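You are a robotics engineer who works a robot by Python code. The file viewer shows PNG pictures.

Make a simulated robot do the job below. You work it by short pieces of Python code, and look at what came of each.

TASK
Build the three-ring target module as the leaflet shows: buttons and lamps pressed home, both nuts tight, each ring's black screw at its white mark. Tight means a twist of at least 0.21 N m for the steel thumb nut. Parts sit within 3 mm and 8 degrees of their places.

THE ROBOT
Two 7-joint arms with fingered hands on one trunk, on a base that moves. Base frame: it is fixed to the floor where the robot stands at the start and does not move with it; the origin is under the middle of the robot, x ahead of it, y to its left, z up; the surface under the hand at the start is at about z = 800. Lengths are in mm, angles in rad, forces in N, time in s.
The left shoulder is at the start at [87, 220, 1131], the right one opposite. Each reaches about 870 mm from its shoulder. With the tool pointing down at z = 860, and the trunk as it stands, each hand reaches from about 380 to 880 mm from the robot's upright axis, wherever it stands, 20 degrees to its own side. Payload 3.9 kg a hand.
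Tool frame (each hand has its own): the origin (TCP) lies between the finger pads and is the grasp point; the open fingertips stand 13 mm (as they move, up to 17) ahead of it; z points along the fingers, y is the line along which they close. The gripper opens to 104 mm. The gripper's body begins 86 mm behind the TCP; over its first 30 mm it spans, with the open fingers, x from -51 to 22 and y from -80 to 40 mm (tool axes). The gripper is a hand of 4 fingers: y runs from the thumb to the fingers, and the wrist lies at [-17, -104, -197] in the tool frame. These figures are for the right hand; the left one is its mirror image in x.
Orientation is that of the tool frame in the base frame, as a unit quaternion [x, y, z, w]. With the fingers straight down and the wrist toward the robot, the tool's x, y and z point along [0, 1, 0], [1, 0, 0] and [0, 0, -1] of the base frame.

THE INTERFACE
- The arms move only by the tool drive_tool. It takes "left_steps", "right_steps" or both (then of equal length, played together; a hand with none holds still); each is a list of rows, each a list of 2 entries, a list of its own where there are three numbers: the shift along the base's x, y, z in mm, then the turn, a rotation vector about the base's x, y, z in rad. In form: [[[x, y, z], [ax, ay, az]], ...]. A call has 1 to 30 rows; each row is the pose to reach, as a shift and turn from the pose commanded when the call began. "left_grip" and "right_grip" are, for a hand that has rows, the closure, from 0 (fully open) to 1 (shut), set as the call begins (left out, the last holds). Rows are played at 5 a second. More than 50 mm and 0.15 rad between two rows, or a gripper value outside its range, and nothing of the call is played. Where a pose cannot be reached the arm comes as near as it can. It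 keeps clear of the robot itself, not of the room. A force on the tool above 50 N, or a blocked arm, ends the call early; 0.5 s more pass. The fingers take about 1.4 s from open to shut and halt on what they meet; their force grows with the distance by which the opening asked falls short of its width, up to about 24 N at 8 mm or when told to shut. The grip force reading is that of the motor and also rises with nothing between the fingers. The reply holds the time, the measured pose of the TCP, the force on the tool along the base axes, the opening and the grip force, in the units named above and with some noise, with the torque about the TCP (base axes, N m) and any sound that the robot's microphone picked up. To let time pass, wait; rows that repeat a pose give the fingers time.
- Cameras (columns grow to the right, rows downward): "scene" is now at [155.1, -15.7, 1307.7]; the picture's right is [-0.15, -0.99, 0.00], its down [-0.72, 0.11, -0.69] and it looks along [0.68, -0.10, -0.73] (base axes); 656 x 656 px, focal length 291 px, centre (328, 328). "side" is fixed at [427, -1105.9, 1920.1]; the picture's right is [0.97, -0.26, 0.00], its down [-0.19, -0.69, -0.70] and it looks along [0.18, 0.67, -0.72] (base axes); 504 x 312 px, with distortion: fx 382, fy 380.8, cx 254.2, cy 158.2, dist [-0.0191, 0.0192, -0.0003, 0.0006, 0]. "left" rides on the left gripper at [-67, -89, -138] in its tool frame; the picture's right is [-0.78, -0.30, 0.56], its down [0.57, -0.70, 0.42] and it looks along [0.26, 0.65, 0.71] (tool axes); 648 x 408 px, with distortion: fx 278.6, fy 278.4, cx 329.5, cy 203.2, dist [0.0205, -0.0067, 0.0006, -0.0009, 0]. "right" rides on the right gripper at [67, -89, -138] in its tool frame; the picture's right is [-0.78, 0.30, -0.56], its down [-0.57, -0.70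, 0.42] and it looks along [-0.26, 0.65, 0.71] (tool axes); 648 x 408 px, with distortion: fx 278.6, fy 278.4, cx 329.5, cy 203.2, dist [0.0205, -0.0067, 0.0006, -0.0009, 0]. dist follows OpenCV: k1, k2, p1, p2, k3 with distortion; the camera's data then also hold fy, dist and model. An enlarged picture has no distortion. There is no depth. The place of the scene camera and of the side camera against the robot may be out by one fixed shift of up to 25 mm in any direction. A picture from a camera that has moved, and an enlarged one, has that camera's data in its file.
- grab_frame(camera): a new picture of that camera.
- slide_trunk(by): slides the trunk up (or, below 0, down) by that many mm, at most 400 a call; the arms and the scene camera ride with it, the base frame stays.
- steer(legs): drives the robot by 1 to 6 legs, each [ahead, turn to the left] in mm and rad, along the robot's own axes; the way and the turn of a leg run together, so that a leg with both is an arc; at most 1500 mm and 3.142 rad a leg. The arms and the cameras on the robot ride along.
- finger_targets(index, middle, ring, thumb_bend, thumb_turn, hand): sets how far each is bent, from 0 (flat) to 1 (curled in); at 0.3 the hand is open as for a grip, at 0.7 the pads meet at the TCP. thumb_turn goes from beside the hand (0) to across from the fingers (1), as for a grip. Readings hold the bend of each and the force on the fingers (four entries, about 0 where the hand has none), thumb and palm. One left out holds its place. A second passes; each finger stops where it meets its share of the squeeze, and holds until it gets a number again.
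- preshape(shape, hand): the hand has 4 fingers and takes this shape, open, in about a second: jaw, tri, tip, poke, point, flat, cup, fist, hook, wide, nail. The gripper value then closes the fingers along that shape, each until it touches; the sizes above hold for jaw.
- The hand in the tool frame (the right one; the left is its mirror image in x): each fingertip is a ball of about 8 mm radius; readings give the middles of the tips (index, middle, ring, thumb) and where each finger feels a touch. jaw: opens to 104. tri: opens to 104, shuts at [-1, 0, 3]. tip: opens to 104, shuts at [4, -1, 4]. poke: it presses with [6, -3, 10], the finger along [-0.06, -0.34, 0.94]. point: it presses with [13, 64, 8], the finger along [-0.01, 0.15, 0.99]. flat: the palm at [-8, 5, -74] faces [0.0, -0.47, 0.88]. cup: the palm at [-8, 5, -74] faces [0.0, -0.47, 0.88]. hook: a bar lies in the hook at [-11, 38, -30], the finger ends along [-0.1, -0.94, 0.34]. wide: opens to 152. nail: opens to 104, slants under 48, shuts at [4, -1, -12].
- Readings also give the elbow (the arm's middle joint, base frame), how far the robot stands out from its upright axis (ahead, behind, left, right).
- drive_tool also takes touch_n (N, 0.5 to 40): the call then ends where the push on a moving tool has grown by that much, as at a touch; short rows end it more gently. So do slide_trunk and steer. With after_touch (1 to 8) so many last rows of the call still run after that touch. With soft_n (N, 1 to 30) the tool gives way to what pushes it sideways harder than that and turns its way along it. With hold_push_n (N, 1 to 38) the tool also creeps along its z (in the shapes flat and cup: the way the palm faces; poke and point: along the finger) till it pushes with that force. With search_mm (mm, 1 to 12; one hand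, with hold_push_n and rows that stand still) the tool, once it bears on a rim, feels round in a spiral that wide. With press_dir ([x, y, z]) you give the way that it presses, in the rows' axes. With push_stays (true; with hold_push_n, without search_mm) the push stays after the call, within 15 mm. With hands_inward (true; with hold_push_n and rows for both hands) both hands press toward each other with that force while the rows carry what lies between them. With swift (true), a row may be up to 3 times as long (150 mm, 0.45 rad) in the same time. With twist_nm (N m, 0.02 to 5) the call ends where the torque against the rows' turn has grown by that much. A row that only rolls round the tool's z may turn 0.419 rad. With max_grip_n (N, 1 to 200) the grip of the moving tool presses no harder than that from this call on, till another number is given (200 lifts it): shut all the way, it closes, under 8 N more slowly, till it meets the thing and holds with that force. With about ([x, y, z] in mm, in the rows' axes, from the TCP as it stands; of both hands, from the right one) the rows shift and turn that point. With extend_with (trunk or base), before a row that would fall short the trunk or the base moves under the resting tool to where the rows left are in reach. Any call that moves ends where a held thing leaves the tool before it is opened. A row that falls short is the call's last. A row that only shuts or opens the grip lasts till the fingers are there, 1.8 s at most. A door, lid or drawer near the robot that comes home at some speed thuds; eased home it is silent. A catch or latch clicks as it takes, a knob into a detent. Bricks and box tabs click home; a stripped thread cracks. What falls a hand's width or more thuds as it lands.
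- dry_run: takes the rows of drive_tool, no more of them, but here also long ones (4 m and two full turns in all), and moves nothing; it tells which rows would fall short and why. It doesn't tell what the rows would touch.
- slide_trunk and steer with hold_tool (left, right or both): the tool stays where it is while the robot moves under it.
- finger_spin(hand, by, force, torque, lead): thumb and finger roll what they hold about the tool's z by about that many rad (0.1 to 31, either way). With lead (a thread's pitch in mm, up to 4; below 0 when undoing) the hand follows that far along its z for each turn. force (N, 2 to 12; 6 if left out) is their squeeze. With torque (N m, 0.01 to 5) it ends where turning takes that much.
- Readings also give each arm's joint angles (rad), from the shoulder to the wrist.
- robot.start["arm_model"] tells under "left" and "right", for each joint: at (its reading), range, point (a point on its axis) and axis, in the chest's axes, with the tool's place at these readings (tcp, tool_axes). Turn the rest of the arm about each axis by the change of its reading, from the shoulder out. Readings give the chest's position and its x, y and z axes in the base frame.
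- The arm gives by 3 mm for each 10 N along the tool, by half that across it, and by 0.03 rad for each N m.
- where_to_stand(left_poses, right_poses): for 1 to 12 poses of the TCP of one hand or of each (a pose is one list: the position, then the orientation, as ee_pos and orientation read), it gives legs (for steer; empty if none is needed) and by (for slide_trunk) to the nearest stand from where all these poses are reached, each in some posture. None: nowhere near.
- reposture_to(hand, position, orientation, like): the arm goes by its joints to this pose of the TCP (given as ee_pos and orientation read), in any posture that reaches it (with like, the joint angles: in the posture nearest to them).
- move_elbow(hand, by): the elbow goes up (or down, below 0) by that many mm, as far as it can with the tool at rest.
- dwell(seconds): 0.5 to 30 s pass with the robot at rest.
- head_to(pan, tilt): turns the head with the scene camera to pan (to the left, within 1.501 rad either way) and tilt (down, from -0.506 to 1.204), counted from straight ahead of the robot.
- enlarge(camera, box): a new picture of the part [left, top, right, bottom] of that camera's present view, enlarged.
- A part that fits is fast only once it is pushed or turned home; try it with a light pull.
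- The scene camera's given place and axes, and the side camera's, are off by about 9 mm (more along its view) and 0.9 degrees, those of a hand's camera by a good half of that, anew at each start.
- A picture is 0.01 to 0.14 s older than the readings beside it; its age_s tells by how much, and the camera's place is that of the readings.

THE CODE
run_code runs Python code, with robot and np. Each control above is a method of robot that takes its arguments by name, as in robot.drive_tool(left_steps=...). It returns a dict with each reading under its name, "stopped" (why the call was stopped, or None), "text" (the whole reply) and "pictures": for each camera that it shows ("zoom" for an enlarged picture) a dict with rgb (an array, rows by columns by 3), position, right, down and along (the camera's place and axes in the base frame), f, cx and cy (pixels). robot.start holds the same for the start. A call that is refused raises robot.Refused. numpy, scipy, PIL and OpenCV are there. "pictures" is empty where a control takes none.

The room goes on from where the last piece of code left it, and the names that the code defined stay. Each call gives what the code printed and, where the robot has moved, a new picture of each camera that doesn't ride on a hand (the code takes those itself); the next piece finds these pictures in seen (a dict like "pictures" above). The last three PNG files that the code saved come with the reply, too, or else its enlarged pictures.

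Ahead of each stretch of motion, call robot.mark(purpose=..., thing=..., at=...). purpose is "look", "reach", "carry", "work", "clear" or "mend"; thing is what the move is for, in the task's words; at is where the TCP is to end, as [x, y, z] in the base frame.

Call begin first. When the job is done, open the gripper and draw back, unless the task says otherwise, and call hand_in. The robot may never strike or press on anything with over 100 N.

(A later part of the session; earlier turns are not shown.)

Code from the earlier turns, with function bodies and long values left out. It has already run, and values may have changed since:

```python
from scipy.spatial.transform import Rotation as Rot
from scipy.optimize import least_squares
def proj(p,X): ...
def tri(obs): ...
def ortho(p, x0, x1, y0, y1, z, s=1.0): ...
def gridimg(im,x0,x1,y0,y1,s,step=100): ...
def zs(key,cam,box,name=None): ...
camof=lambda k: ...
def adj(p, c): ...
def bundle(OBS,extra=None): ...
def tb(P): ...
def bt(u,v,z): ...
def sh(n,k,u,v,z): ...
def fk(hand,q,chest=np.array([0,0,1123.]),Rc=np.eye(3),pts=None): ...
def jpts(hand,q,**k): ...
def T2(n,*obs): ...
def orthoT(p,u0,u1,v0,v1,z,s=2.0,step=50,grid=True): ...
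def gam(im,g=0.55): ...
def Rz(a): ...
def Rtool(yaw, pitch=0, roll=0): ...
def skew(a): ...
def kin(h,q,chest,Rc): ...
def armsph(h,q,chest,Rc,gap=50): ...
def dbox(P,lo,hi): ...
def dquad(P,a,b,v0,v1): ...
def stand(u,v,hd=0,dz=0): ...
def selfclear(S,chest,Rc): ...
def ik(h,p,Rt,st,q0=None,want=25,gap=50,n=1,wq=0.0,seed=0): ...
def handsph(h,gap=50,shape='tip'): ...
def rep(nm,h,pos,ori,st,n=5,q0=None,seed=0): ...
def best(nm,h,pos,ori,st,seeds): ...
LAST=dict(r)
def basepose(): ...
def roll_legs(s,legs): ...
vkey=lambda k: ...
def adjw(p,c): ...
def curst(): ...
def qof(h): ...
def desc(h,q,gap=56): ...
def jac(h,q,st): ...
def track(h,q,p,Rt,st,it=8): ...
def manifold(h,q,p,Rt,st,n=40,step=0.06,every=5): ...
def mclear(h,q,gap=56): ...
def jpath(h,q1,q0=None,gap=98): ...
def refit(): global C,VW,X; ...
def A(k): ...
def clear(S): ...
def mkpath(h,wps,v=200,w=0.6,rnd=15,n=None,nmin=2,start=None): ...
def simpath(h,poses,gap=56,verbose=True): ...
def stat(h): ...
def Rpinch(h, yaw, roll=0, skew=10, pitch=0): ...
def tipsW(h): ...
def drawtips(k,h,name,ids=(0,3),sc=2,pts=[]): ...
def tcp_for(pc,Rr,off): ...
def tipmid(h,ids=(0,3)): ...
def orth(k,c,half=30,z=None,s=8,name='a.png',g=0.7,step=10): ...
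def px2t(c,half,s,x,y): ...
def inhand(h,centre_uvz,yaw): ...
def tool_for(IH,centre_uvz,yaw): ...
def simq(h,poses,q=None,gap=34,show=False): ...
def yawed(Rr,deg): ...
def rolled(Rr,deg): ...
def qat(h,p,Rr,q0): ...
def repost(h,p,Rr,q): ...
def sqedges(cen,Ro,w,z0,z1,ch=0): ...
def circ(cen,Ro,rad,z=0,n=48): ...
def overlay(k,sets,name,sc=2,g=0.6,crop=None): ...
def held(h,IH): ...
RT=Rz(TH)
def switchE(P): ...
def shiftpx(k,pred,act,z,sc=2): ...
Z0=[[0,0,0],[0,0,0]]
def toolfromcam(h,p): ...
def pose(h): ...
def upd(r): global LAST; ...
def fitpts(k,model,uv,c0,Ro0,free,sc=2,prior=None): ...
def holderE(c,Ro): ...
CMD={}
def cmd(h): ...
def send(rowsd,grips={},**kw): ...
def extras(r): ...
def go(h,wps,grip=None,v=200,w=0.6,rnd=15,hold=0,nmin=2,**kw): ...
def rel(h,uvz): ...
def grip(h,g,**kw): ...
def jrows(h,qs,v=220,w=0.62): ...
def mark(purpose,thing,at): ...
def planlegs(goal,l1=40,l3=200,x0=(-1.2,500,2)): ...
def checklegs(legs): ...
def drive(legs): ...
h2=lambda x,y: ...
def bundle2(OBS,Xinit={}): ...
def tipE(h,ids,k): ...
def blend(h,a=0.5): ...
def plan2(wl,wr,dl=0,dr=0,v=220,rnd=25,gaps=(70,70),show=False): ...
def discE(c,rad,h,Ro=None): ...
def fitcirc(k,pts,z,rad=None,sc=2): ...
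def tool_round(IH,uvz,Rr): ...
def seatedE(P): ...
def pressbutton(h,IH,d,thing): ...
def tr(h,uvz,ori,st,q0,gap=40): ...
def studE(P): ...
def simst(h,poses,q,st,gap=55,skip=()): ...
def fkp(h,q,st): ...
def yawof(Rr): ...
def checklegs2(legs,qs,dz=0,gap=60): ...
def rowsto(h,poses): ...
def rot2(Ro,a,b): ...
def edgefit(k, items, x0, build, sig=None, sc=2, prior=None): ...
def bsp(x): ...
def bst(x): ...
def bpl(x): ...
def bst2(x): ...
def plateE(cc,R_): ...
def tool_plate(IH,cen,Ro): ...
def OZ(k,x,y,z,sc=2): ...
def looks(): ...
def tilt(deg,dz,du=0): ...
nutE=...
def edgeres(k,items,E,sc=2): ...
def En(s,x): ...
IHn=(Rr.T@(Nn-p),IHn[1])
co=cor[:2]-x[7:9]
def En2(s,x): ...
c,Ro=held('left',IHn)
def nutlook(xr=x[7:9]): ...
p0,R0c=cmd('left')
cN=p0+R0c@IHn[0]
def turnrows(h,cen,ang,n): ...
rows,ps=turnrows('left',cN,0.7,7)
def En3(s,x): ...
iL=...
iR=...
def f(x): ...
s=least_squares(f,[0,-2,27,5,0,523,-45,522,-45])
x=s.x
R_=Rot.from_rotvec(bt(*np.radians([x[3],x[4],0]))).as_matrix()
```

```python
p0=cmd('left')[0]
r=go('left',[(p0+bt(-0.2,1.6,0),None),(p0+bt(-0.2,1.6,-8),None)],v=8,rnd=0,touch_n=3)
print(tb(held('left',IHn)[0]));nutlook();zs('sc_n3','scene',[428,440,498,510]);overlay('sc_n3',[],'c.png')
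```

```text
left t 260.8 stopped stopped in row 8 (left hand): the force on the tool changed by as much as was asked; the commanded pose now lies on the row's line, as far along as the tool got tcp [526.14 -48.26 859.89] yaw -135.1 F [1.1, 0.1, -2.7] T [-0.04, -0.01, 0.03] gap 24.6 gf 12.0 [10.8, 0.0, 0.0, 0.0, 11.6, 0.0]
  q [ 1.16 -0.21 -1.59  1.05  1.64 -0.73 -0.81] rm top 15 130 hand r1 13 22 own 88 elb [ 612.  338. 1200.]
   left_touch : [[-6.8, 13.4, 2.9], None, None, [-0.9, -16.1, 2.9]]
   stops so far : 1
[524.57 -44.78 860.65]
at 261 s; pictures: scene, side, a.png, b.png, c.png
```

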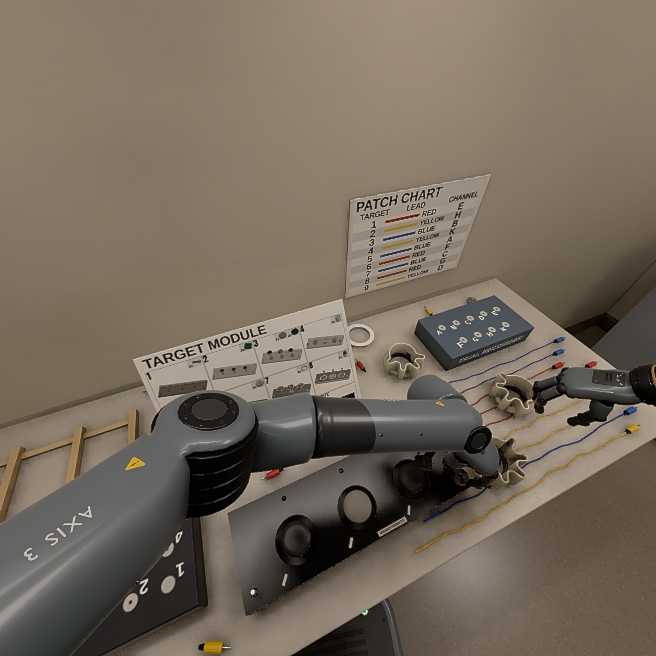

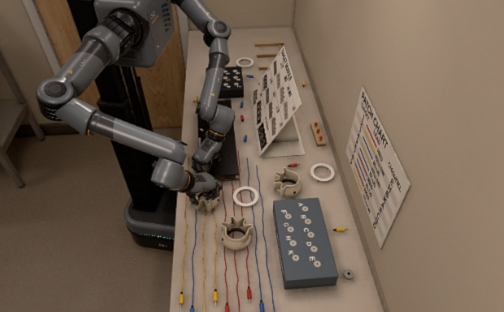

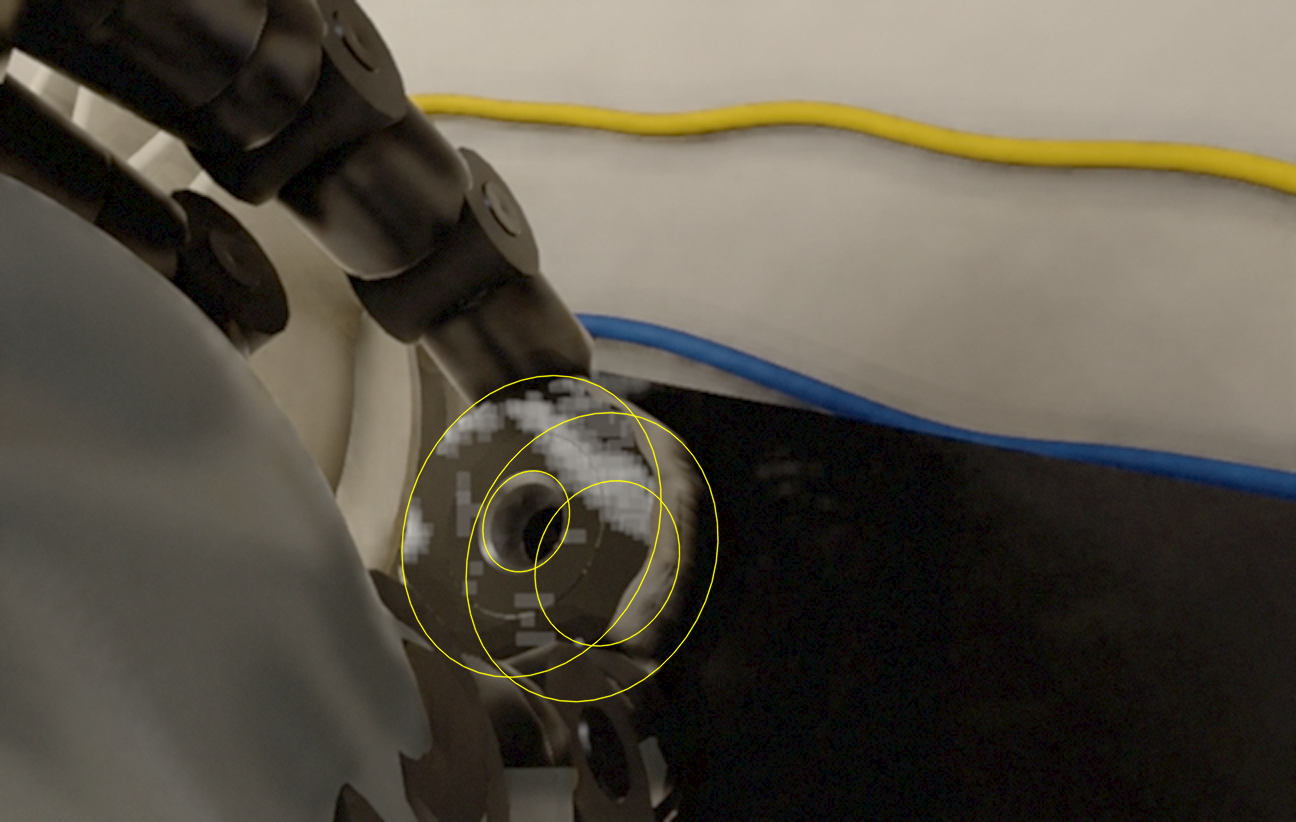

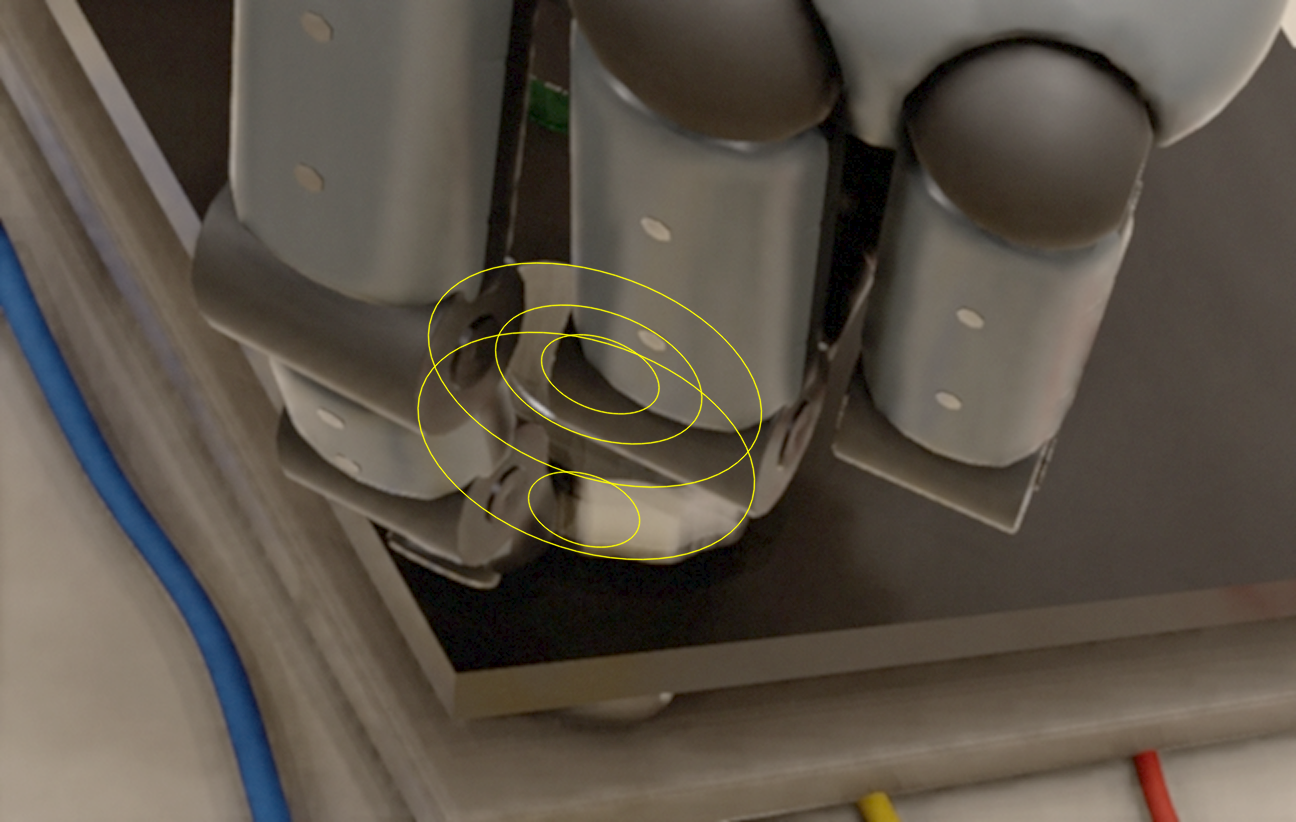

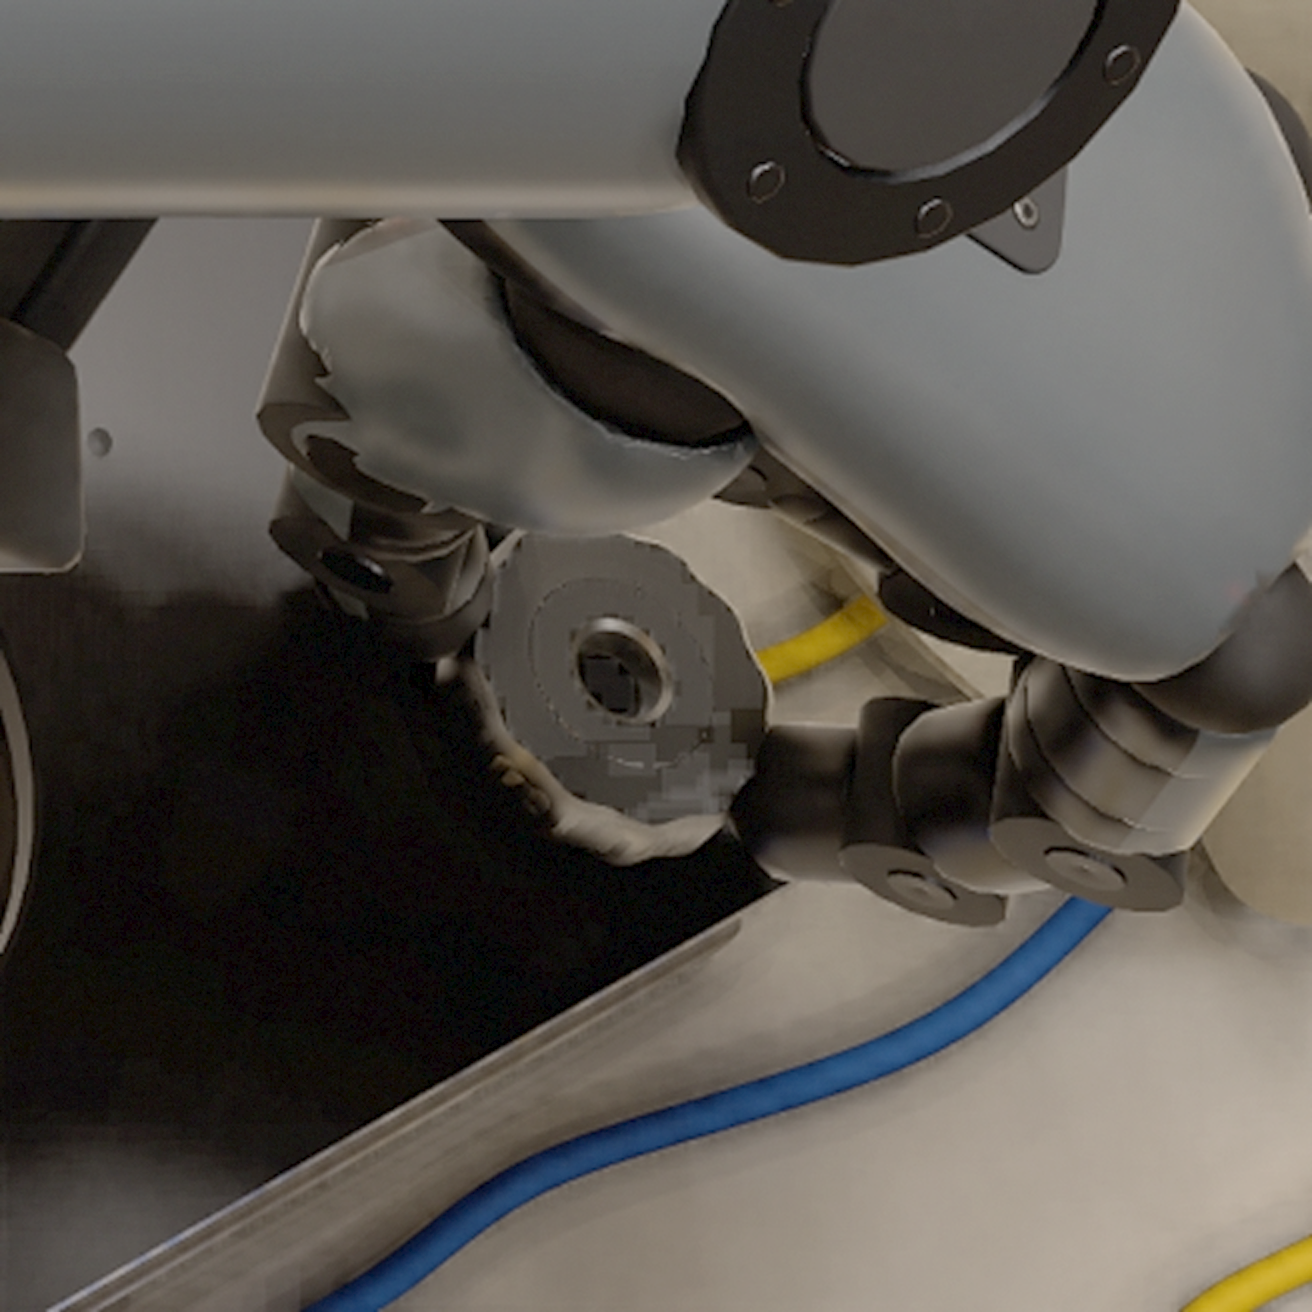

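```python
r=send({'left':[[[0,0,-0.6],[0,0,0]]]},max_grip_n=200)
r=upd(robot.finger_spin(hand='left',by=31,force=6,torque=0.3,lead=1.25));CMD.pop('left',None);stat('left');extras(r);print(r['text'][:400])
print(tb(held('left',IHn)[0]));nutlook();zs('sc_n3','scene',[428,440,498,510]);overlay('sc_n3',[],'c.png')
```

```text
left t 261.4 stopped None tcp [525.73 -47.93 859.41] yaw -135.1 F [2.0, 1.2, 0.5] T [0.0, 0.0, 0.06] gap 24.2 gf 23.6 [20.5, 0.0, 0.1, 0.1, 21.9, 0.0]
  q [ 1.16 -0.21 -1.59  1.04  1.64 -0.73 -0.81] rm top 15 130 hand r1 13 22 own 87 elb [ 612.  338. 1200.]
  off cmd [-0.41  0.33  0.12] [-0.    0.02  0.  ]
   left_touch : [[-6.6, 13.9, 4.0], None, None, [0.1, -15.6, 3.3]]
   stops so far : 1
left t 263.9 stopped the wrist has no room to roll tcp [525.45 -47.88 859.58] yaw -135.3 F [0.4, 1.1, -0.3] T [-0.02, 0.0, 0.0] gap 25.2 gf 5.4 [6.0, 0.1, 0.0, 0.0, 7.0, 0.0]
  q [ 1.16 -0.21 -1.59  1.04  1.64 -0.73 -0.81] rm top 15 130 hand r1 13 22 own 87 elb [ 612.  338. 1200.]
   left_mean force : [0.54, 0.81, -0.29]
   left_touch : [[-6.8, 14.0, 4.1], None, None, [0.0, -17.2, 3.4]]
   stops so far : 1
   fingers rolled : 0.0
   strokes : 0
t: 263.9
left_ee_pos: [511.8, -127.5, 859.2]
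left_orientation: [0.891, -0.454, 0.0, 0.002]
left_ft_force: [0.4, 1.1, -0.3]
left_mean force: [0.54, 0.81, -0.29]
left_torque: [-0.02, 0.0, 0.0]
left_finger_gap: 25.2
left_finger_force: 5.4
left_shape: tip
left_bend: [0.61, 1.0, 1.0, 0.6, 1.0]
left_finger forces: [6.0, 0.1, 0.0, 0.0, 7.0, 0.0]
left_fingertips: [[-7.5, 19.8, 3.7], [10.8, -1.9, -57.6], [
[523.88 -44.4  860.34]
at 264 s; pictures: scene, side, a.png, b.png, c.png
```

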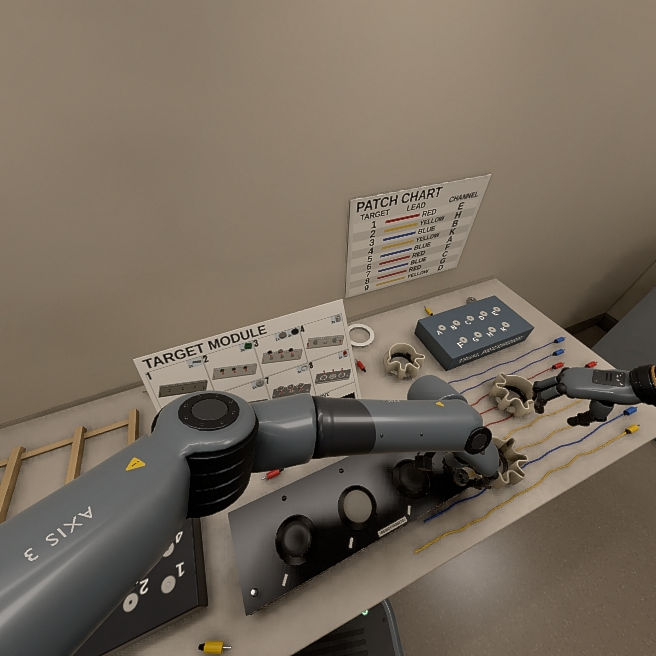

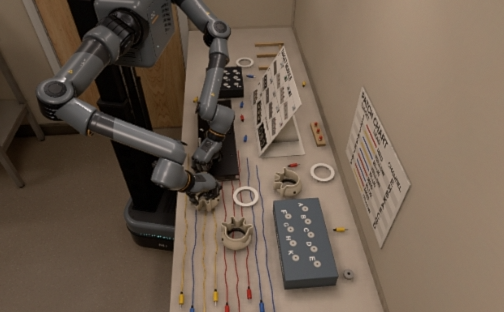

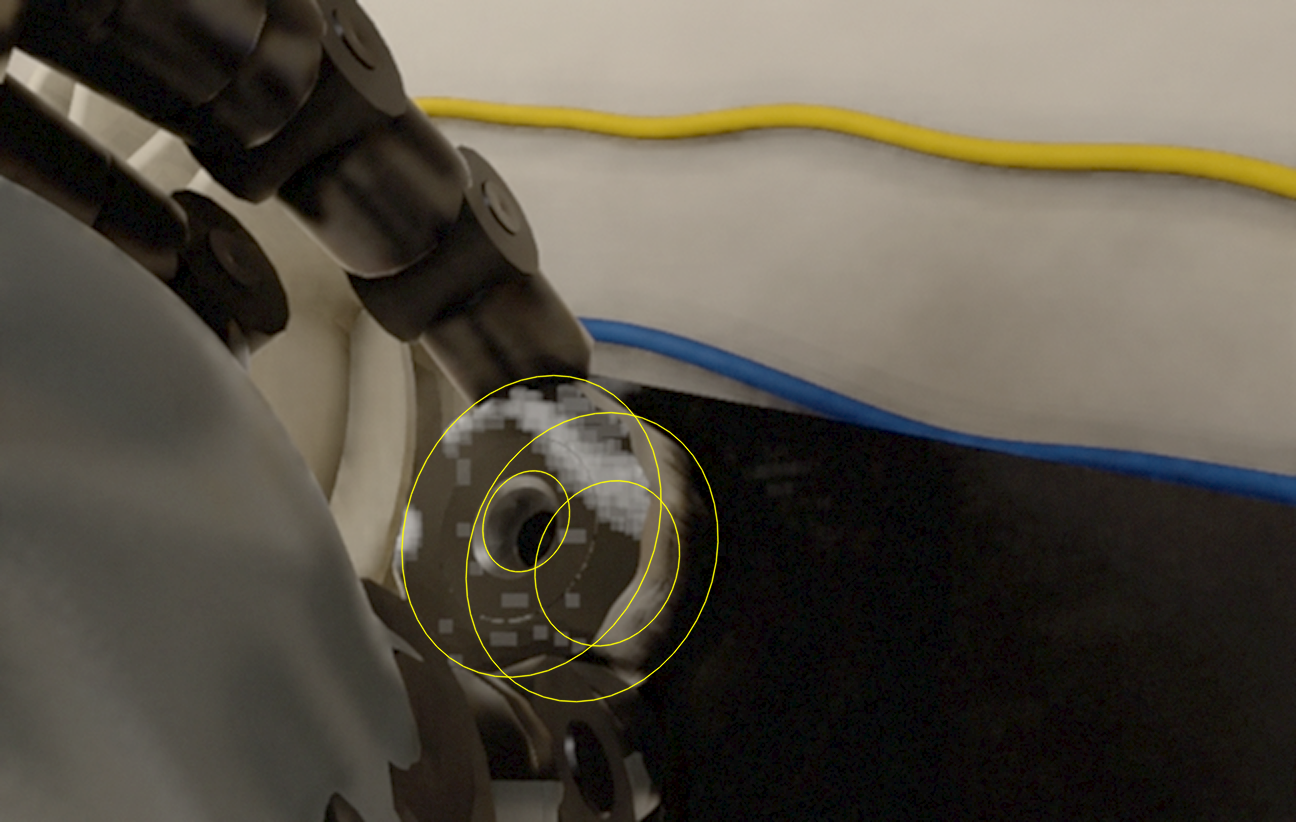

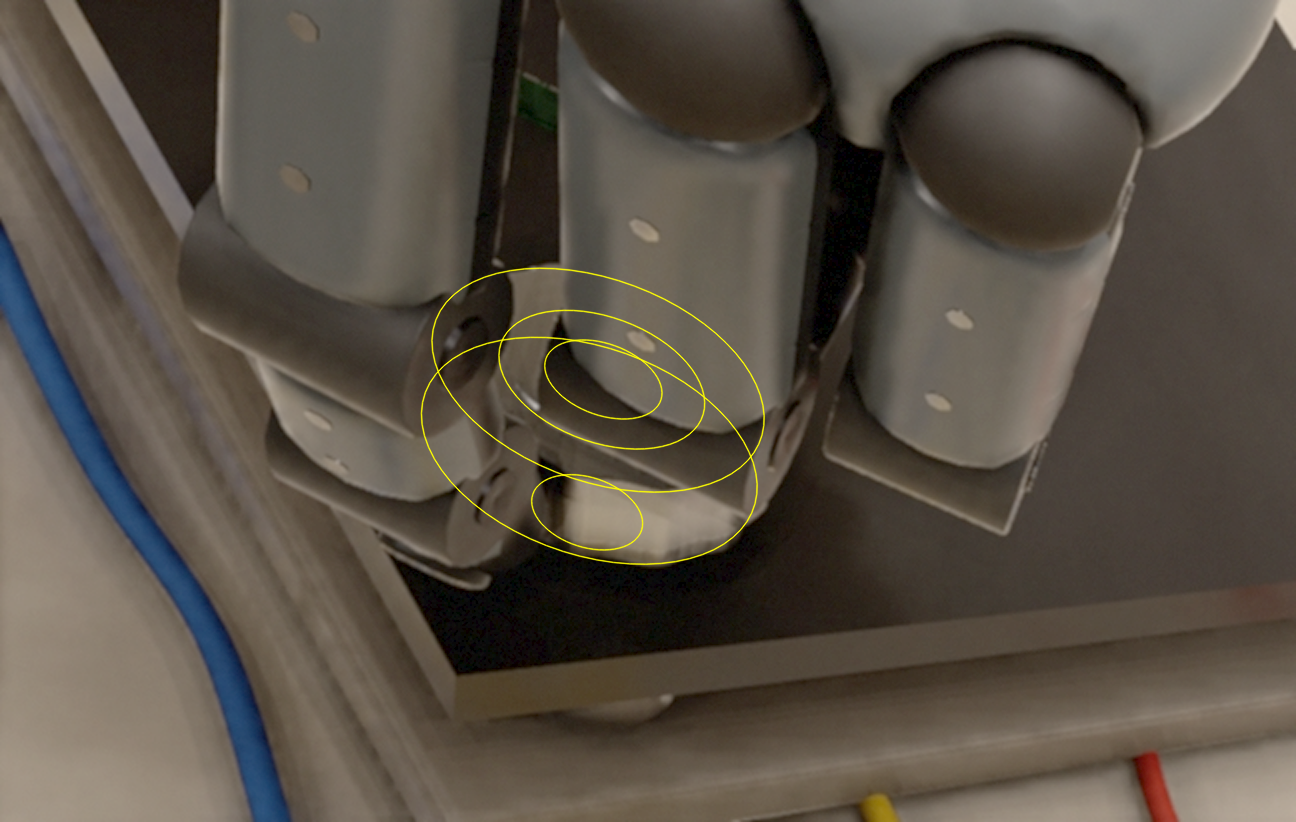

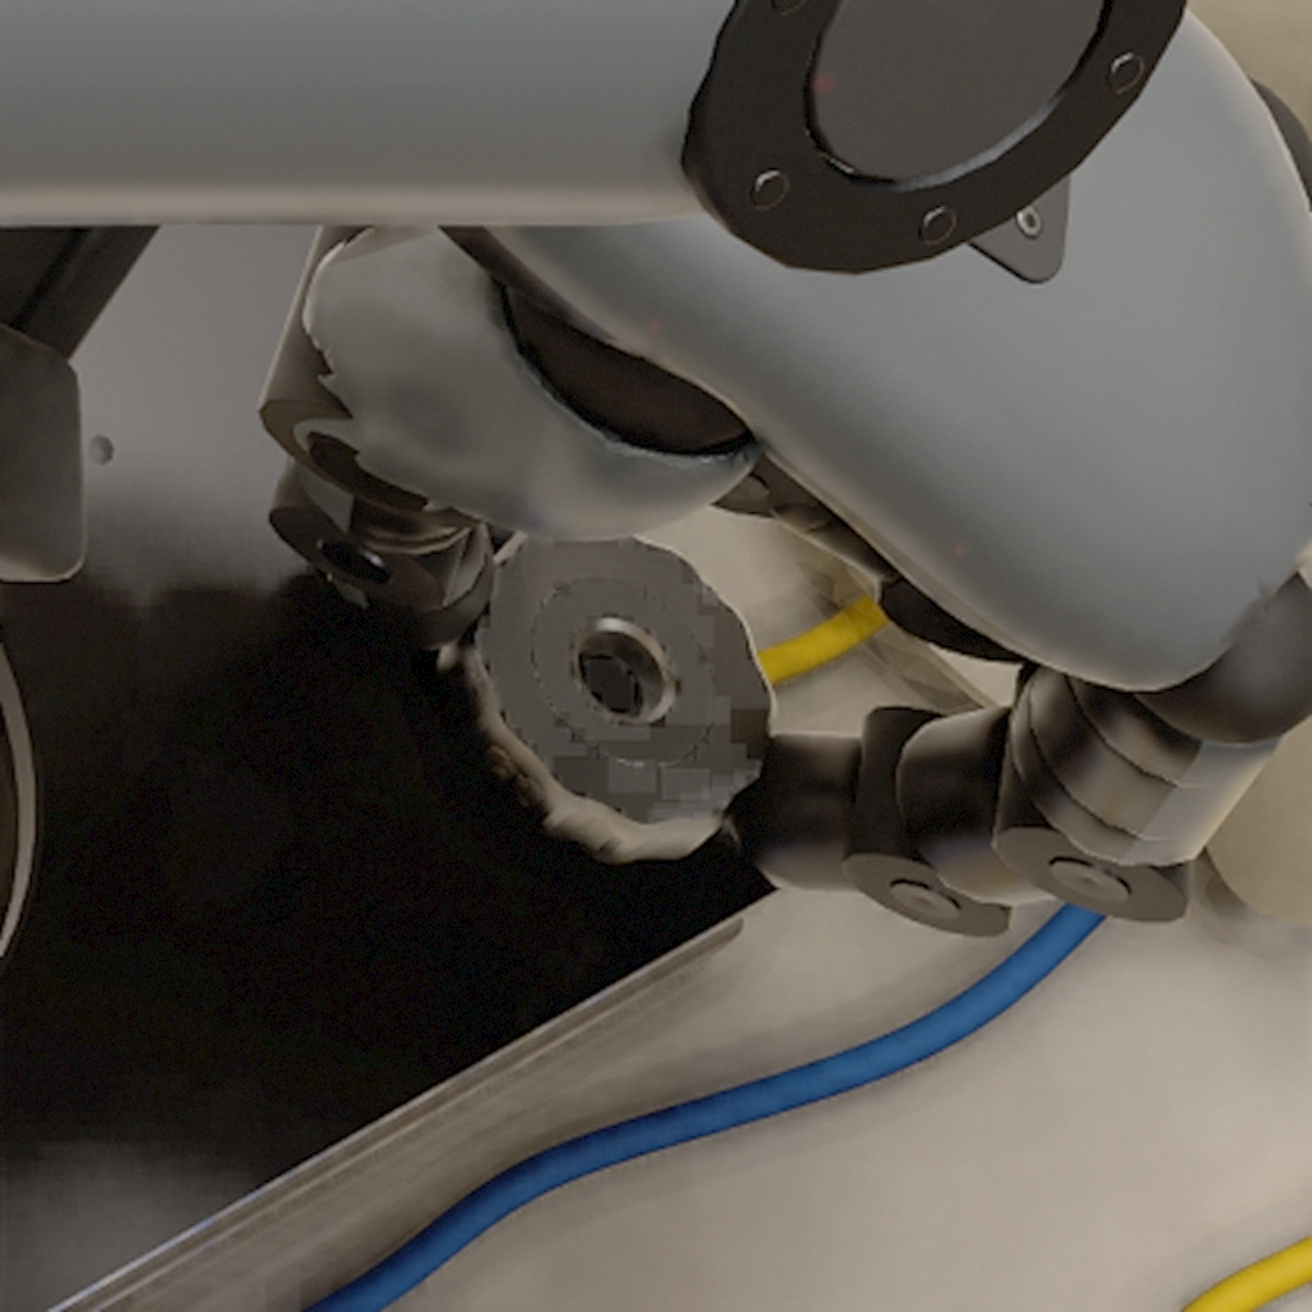

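```python
print({k:v for k,v in LAST.items() if 'allow' in k});print(r['text'][-900:])
p0,R0c=cmd('left');cN=bt(*OZ('l_n3',516,525,860.4));print(tb(cN),R0c.T@(cN-p0))
for ang in (-2.6,1.6):
    n=int(abs(ang)/0.2);ps=[(cN+Rz(-a)@(p0-cN),Rz(-a)@R0c) for a in np.linspace(0,ang,n+1)[1:]]
    rr=robot.dry_run(left_steps=rowsto('left',ps));print(ang,rr['text'][:700]);simq('left',ps,gap=36,show=True)
```

```text
{}
.7]
right_orientation: [0.567, 0.824, -0.002, 0.002]
right_ft_force: [0.1, 0.2, -0.5]
right_mean force: [-0.13, 0.05, 0.08]
right_torque: [0.0, 0.01, -0.02]
right_finger_gap: 40.2
right_finger_force: 0.0
right_shape: tri
right_bend: [0.55, 0.55, 0.95, 0.54, 1.0]
right_finger forces: [0.0, 0.0, 0.0, 0.1, 0.0, 0.0]
right_fingertips: [[8.6, 27.5, 3.9], [-11.1, 26.7, 3.1], [-30.2, -7.4, -54.6], [0.2, -28.6, 3.1]]
right_joint angles: [-0.602, 1.408, 0.202, 1.768, 2.018, -0.838, -1.124]
right_elbow: [146.3, -179.9, 1298.2]
trunk travel left (down, up): [-783.0, 157.0]
robot x, y, heading: [343.4, 285.7, -0.41]
stands out: [442.0, 240.0, 303.0, 646.0]
chest position: [340.9, 284.9, 1329.3]
chest axes: [[0.9146, -0.4044, -0.0002], [0.4044, 0.9146, 0.0001], [0.0001, -0.0002, 1.0]]
head pan, tilt: [-0.148, 0.813]
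stops so far: 1
fingers rolled: 0.0
strokes: 0
stopped: the wrist has no room to roll
[524.59 -45.22 860.4 ] [-2.49 -1.26 -0.84]
-2.6 left hand would fall short: row 8, 9, 10, 11, 12, 13 (row 8: the arm would meet the robot's body; short by 0.0 mm and 0.087 rad; no clear posture reaches the last pose from here; with extend_with the robot looks for a place from which the rows are in reach)
left fingertips at the last pose, as now bent (base frame): [[532.0, -128.0, 856.0], [509.0, -111.0, 918.0], [505.0, -92.0, 925.0], [489.0, -122.0, 857.0]]
[ 1.2  -0.15 -1.7   1.19  1.47 -0.55 -0.38] tcp [526. -48. 860.] arm top 15 130 hand r1 13 23 own 98 elb [ 628.  348. 1209.]
[ 1.24 -0.11 -1.81  1.28  1.13 -0.44  0.16] tcp [526. -47. 860.] arm top 15 130 hand r1 13 18 own 104 elb [ 637.  354. 1215.]
[ 1.16 -0.09 -1.81  1.32  0.76 -0.52  0.58] tcp [527. -47. 860.] arm top 15 130 hand r1 13 15 own 100 elb [ 635.  367. 1196.]
[ 1.04 -0.08 -1.76  1.33  0.52 -0.66  0.82] tcp [527. -46. 860.] arm top 15 130 hand r1 13 14 own 88 elb [ 624.  380. 1169.]
[ 0.94 -0.1  -1.72  1.33  0.35 -0.81  1.01] tcp [527. -46. 860.] arm top 15 130 hand r1 13 13 own 75 elb [ 608.  386. 1149.]
[ 0.87 -0.14 -1.7   1.31  0.22 -0.95  1.18] tcp [527. -45. 860.] arm top 15 130 hand r1 13 13 own 61 elb [ 591.  385. 1135.]
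[ 0.8  -0.19 -1.69  1.26  0.13 -1.08  1.34] tcp [527. -45. 860.] arm top 15 130 hand r1 13 15 own 47 elb [ 572.  380. 1125.]
[ 0.75 -0.25 -1.68  1.2   0.08 -1.21  1.48] tcp [527. -44. 860.] arm top 15 130 hand r1 13 18 own 33 elb [ 551.  370. 1119.]
[ 0.71 -0.33 -1.67  1.11  0.04 -1.32  1.62] tcp [527. -44. 860.] arm top 15 131 hand r1 13 22 own 18 elb [ 529.  358. 1118.]
[ 0.67 -0.4  -1.66  0.99  0.02 -1.42  1.75] tcp [537. -35. 853.] arm top 15 125 hand top 10 20 own 6 elb [ 510.  347. 1119.]
[ 0.65 -0.4  -1.65  0.88  0.04 -1.51  1.89] tcp [579.   6. 825.] arm top 15 94 hand top 10 -8 own 3 elb [ 507.  348. 1116.]
[ 0.64 -0.4  -1.64  0.82  0.07 -1.63  2.04] tcp [605.  42. 815.] arm top 15 80 hand top 10 -19 own 3 elb [ 506.  348. 1116.]
[ 0.65 -0.4  -1.59  0.9   0.1  -1.8   2.19] tcp [598.  51. 844.] arm top 15 108 hand top 10 9 own 4 elb [ 508.  347. 1117.]
1.6 left hand would fall short: row 1, 2, 3, 4, 5, 6, 7, 8 (row 1: the arm would meet the robot's body; short by 0.0 mm and 0.122 rad; no clear posture reaches the last pose from here; with extend_with the robot looks for a place from which the rows are in reach)
left fingertips at the last pose, as now bent (base frame): [[504.0, -104.0, 856.0], [500.0, -133.0, 918.0], [486.0, -145.0, 925.0], [520.0, -145.0, 857.0]]
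[ 1.15 -0.33 -1.5   0.83  1.76 -0.91 -1.16] tcp [525. -48. 860.] arm r1 15 124 hand r1 15 24 own 72 elb [ 586.  316. 1201.]
[ 1.17 -0.4  -1.41  0.48  1.83 -1.11 -1.5 ] tcp [601. -13. 844.] arm leaf 14 111 hand top 13 12 own 64 elb [ 572.  301. 1209.]
[ 1.42 -0.4  -1.14  0.03  1.84 -1.33 -2.  ] tcp [758.  32. 920.] arm leaf 14 36 hand leaf 10 22 own 77 elb [ 583.  281. 1267.]
[ 1.32 -0.4  -1.22  0.03  1.78 -1.41 -2.01] tcp [746.  84. 879.] arm leaf 14 18 hand leaf 10 11 own 74 elb [ 581.  288. 1245.]
[ 1.68 -0.4  -0.84  0.03  1.62 -1.63 -3.  ] tcp [ 760.  -15. 1050.] arm leaf 15 128 hand leaf 6 84 own 76 elb [ 580.  266. 1331.]
[ 0.63  0.   -1.36  1.86  1.34 -1.71 -1.41] tcp [385. 146. 946.] arm box 3 191 hand top 10 138 own 31 elb [ 578.  440. 1097.]
[ 1.12 -0.4  -1.18  0.76  1.47 -1.72 -2.02] tcp [558.  28. 914.] arm r1 15 181 hand top 13 83 own 64 elb [ 572.  304. 1204.]
[ 1.79 -0.4  -1.26  0.03  1.6  -1.55 -3.  ] tcp [ 863.    4. 1117.] arm leaf 15 186 hand leaf 13 57 own 63 elb [ 569.  260. 1343.]
at 264 s; pictures: scene, side
```

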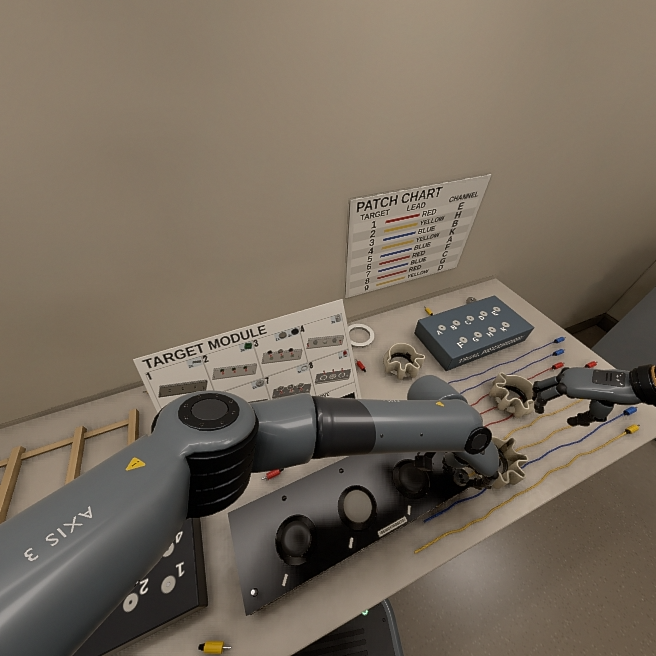

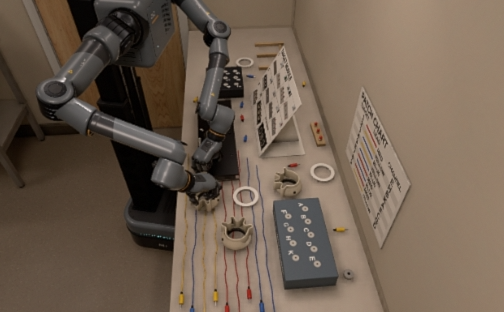

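```python
ab=[float(a) for a in (cN-p0)*[1,1,0]]
angs=[0,0.15,0.42,0.72,1.0,1.2,1.28]
rows=[[[0,0,0],[0,0,a]] for a in angs]
try:
    r=upd(robot.drive_tool(left_steps=rows,left_grip=0.62,about=ab));CMD.pop('left',None);stat('left');extras(r)
    print({k:v for k,v in LAST.items() if 'allow' in k},tb(tipmid('left')))
    zs('l_n3','left',[290,170,430,310]);overlay('l_n3',[nutE(cN,RT),tipE('left',(0,3),'l_n3')],'a.png')
except robot.Refused as e: print('refused',e)
```

```text
left t 266.6 stopped None tcp [526.11 -45.44 861.6 ] yaw -61.6 F [-0.1, -0.3, -0.5] T [-0.01, -0.01, 0.0] gap 38.5 gf 0.1 [0.0, 0.0, 0.0, 0.1, 0.1, 0.0]
  q [ 0.85 -0.14 -1.71  1.31  0.19 -1.    1.27] rm top 15 131 hand r1 13 9 own 58 elb [ 587.  385. 1133.]
   stops so far : 1
{"left joints allow a turn about the tool's z of": [0.873, -0.175]} [521.28 -47.13 858.24]
at 267 s; pictures: scene, side, a.png
```

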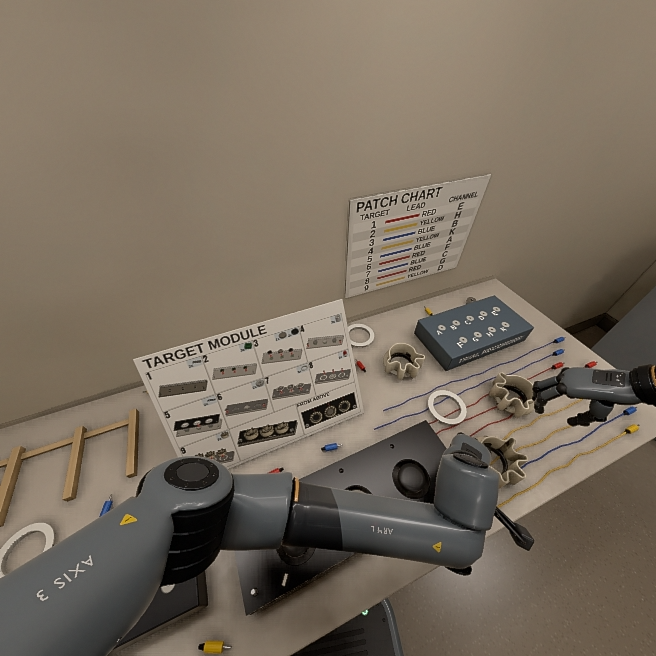

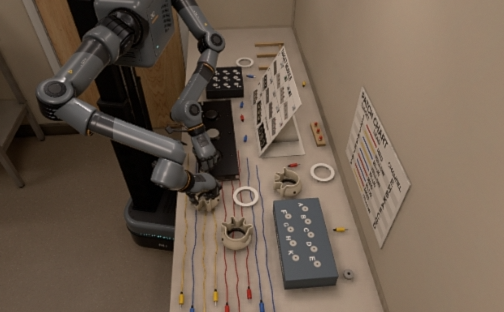

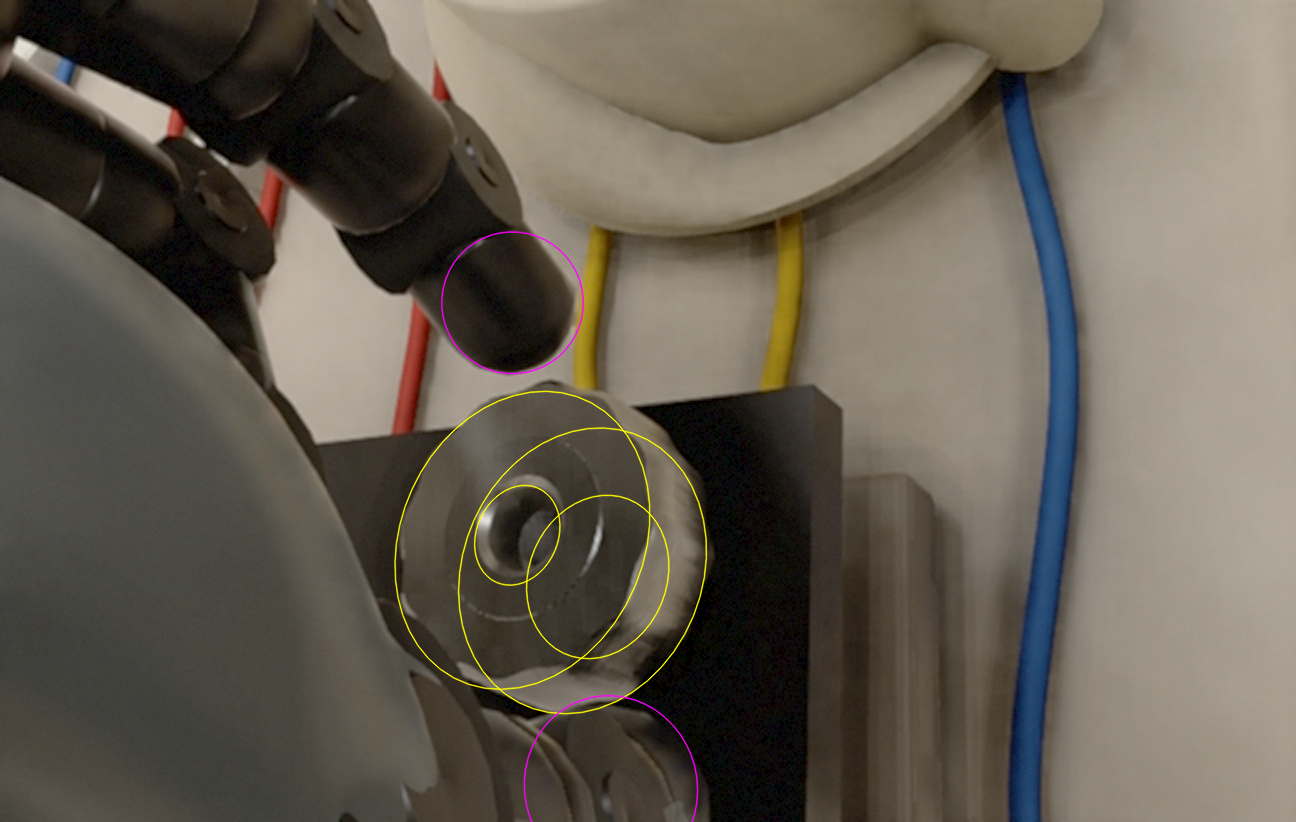

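```python
qr=qof('right');pr,Rr=pose('right')
R90=Rtool(90);pn=np.r_[cN[:2],858]
_,ps=mkpath('right',[(pn+[0,0,50],R90),(pn,R90)],start=(pr,Rr));o=simq('right',ps,gap=40);print(o)
for sg,n in ((1,16),(-1,14)):
    print(sg);simq('right',[(pn,Rtool(90+sg*10*i)) for i in range(1,n)],q=o['q'],gap=40,show=True)
```

```text
{'q': array([-0.15,  1.23, -0.42,  1.99,  1.69, -1.15, -1.57]), 'emax': np.float64(0.0), 'clear': 13, 'own': 243, 'dq': np.float64(0.08)}
1
[-0.07  1.21 -0.47  1.97  1.68 -1.26 -1.68] tcp [525. -45. 858.] arm r1 15 101 hand r1 10 13 own 251 elb [ 244. -160. 1213.]
[ 0.    1.19 -0.53  1.95  1.66 -1.36 -1.79] tcp [525. -45. 858.] arm r1 15 101 hand r1 10 15 own 248 elb [ 259. -161. 1208.]
[ 0.07  1.17 -0.59  1.93  1.63 -1.45 -1.89] tcp [525. -45. 858.] arm r1 15 101 hand r1 10 17 own 245 elb [ 273. -161. 1203.]
[ 0.13  1.15 -0.64  1.93  1.59 -1.53 -1.99] tcp [525. -45. 858.] arm r1 15 102 hand r1 10 20 own 242 elb [ 286. -160. 1200.]
[ 0.18  1.13 -0.7   1.93  1.54 -1.6  -2.09] tcp [525. -45. 858.] arm r1 15 104 hand r1 10 24 own 239 elb [ 298. -159. 1196.]
[ 0.22  1.12 -0.76  1.93  1.49 -1.67 -2.19] tcp [525. -45. 858.] arm r1 15 107 hand top 10 26 own 236 elb [ 308. -158. 1194.]
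[ 0.26  1.1  -0.82  1.95  1.43 -1.72 -2.29] tcp [525. -45. 858.] arm r1 15 111 hand top 10 26 own 230 elb [ 317. -157. 1193.]
[ 0.3   1.09 -0.88  1.97  1.36 -1.77 -2.4 ] tcp [525. -45. 858.] arm r1 15 116 hand top 10 26 own 220 elb [ 324. -156. 1192.]
[ 0.32  1.09 -0.94  2.    1.28 -1.8  -2.5 ] tcp [525. -45. 858.] arm r1 15 121 hand top 10 26 own 208 elb [ 330. -156. 1192.]
[ 0.35  1.09 -1.    2.03  1.2  -1.83 -2.61] tcp [525. -45. 858.] arm r1 15 126 hand top 10 26 own 195 elb [ 335. -156. 1193.]
[ 0.37  1.1  -1.07  2.06  1.11 -1.85 -2.71] tcp [525. -45. 858.] arm top 15 129 hand r1 13 24 own 178 elb [ 338. -157. 1194.]
[ 0.39  1.11 -1.14  2.1   1.01 -1.85 -2.82] tcp [525. -45. 858.] arm top 15 129 hand r1 13 20 own 160 elb [ 340. -158. 1197.]
[ 0.41  1.12 -1.21  2.13  0.9  -1.85 -2.93] tcp [525. -45. 858.] arm top 15 129 hand r1 13 16 own 141 elb [ 340. -160. 1201.]
[ 0.44  1.15 -1.3   2.17  0.8  -1.82 -3.  ] tcp [525. -46. 858.] arm top 15 129 hand r1 13 13 own 122 elb [ 342. -164. 1209.]
[ 0.53  1.19 -1.45  2.21  0.72 -1.77 -3.  ] tcp [527. -49. 859.] arm top 15 129 hand r1 13 11 own 106 elb [ 351. -169. 1225.]
-1
[-0.23  1.25 -0.37  2.03  1.69 -1.03 -1.45] tcp [525. -45. 858.] arm r1 15 101 hand r1 10 13 own 255 elb [ 215. -157. 1226.]
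[-0.31  1.26 -0.33  2.07  1.66 -0.91 -1.32] tcp [525. -45. 858.] arm r1 15 101 hand r1 10 15 own 245 elb [ 200. -155. 1233.]
[-0.39  1.28 -0.3   2.11  1.6  -0.78 -1.15] tcp [525. -45. 858.] arm r1 15 101 hand r1 10 17 own 231 elb [ 187. -152. 1240.]
[-0.47  1.28 -0.29  2.15  1.49 -0.65 -0.95] tcp [525. -45. 858.] arm r1 15 101 hand r1 10 20 own 214 elb [ 175. -148. 1247.]
[-0.54  1.27 -0.28  2.19  1.3  -0.54 -0.69] tcp [525. -45. 858.] arm r1 15 101 hand r1 10 24 own 194 elb [ 161. -142. 1249.]
[-0.62  1.2  -0.26  2.22  1.03 -0.5  -0.4 ] tcp [525. -45. 858.] arm r1 15 101 hand top 10 26 own 175 elb [ 142. -126. 1237.]
[-0.68  1.04 -0.22  2.23  0.78 -0.54 -0.18] tcp [525. -45. 858.] arm r1 15 101 hand top 10 26 own 158 elb [ 118.  -95. 1211.]
[-0.72  0.86 -0.2   2.25  0.56 -0.62 -0.03] tcp [525. -45. 858.] arm r1 15 103 hand top 10 26 own 141 elb [ 100.  -54. 1183.]
[-0.75  0.68 -0.19  2.25  0.37 -0.69  0.1 ] tcp [525. -45. 858.] arm r1 15 106 hand r1 17 26 own 126 elb [  90.  -10. 1157.]
[-0.76  0.51 -0.19  2.25  0.18 -0.75  0.21] tcp [525. -45. 858.] arm r1 15 109 hand r1 15 24 own 112 elb [  89.   36. 1136.]
[-0.77  0.35 -0.19  2.24  0.01 -0.81  0.32] tcp [525. -45. 858.] arm r1 15 114 hand r1 15 23 own 92 elb [  96.   80. 1119.]
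[-0.77  0.19 -0.2   2.23 -0.17 -0.85  0.42] tcp [525. -45. 858.] arm r1 15 120 hand r1 15 23 own 60 elb [ 109.  123. 1108.]
[-0.77  0.04 -0.2   2.2  -0.34 -0.89  0.53] tcp [525. -45. 858.] arm r1 15 125 hand r1 15 22 own 24 elb [ 127.  162. 1101.]
at 267 s; pictures: none, as the robot has not moved
```

```python
zs('sc_wF','scene',[420,380,474,434]);overlay('sc_wF',[],'a.png',g=0.9)
zs('sd_wB','side',[302,158,344,186]);overlay('sd_wB',[],'b.png',g=0.9)
zs('sc_wL','scene',[0,510,90,600]);overlay('sc_wL',[[circ(bt(751,765,810),RT,46)]],'c.png',g=0.9)
```

```text
at 267 s; pictures: a.png, b.png, c.png
```

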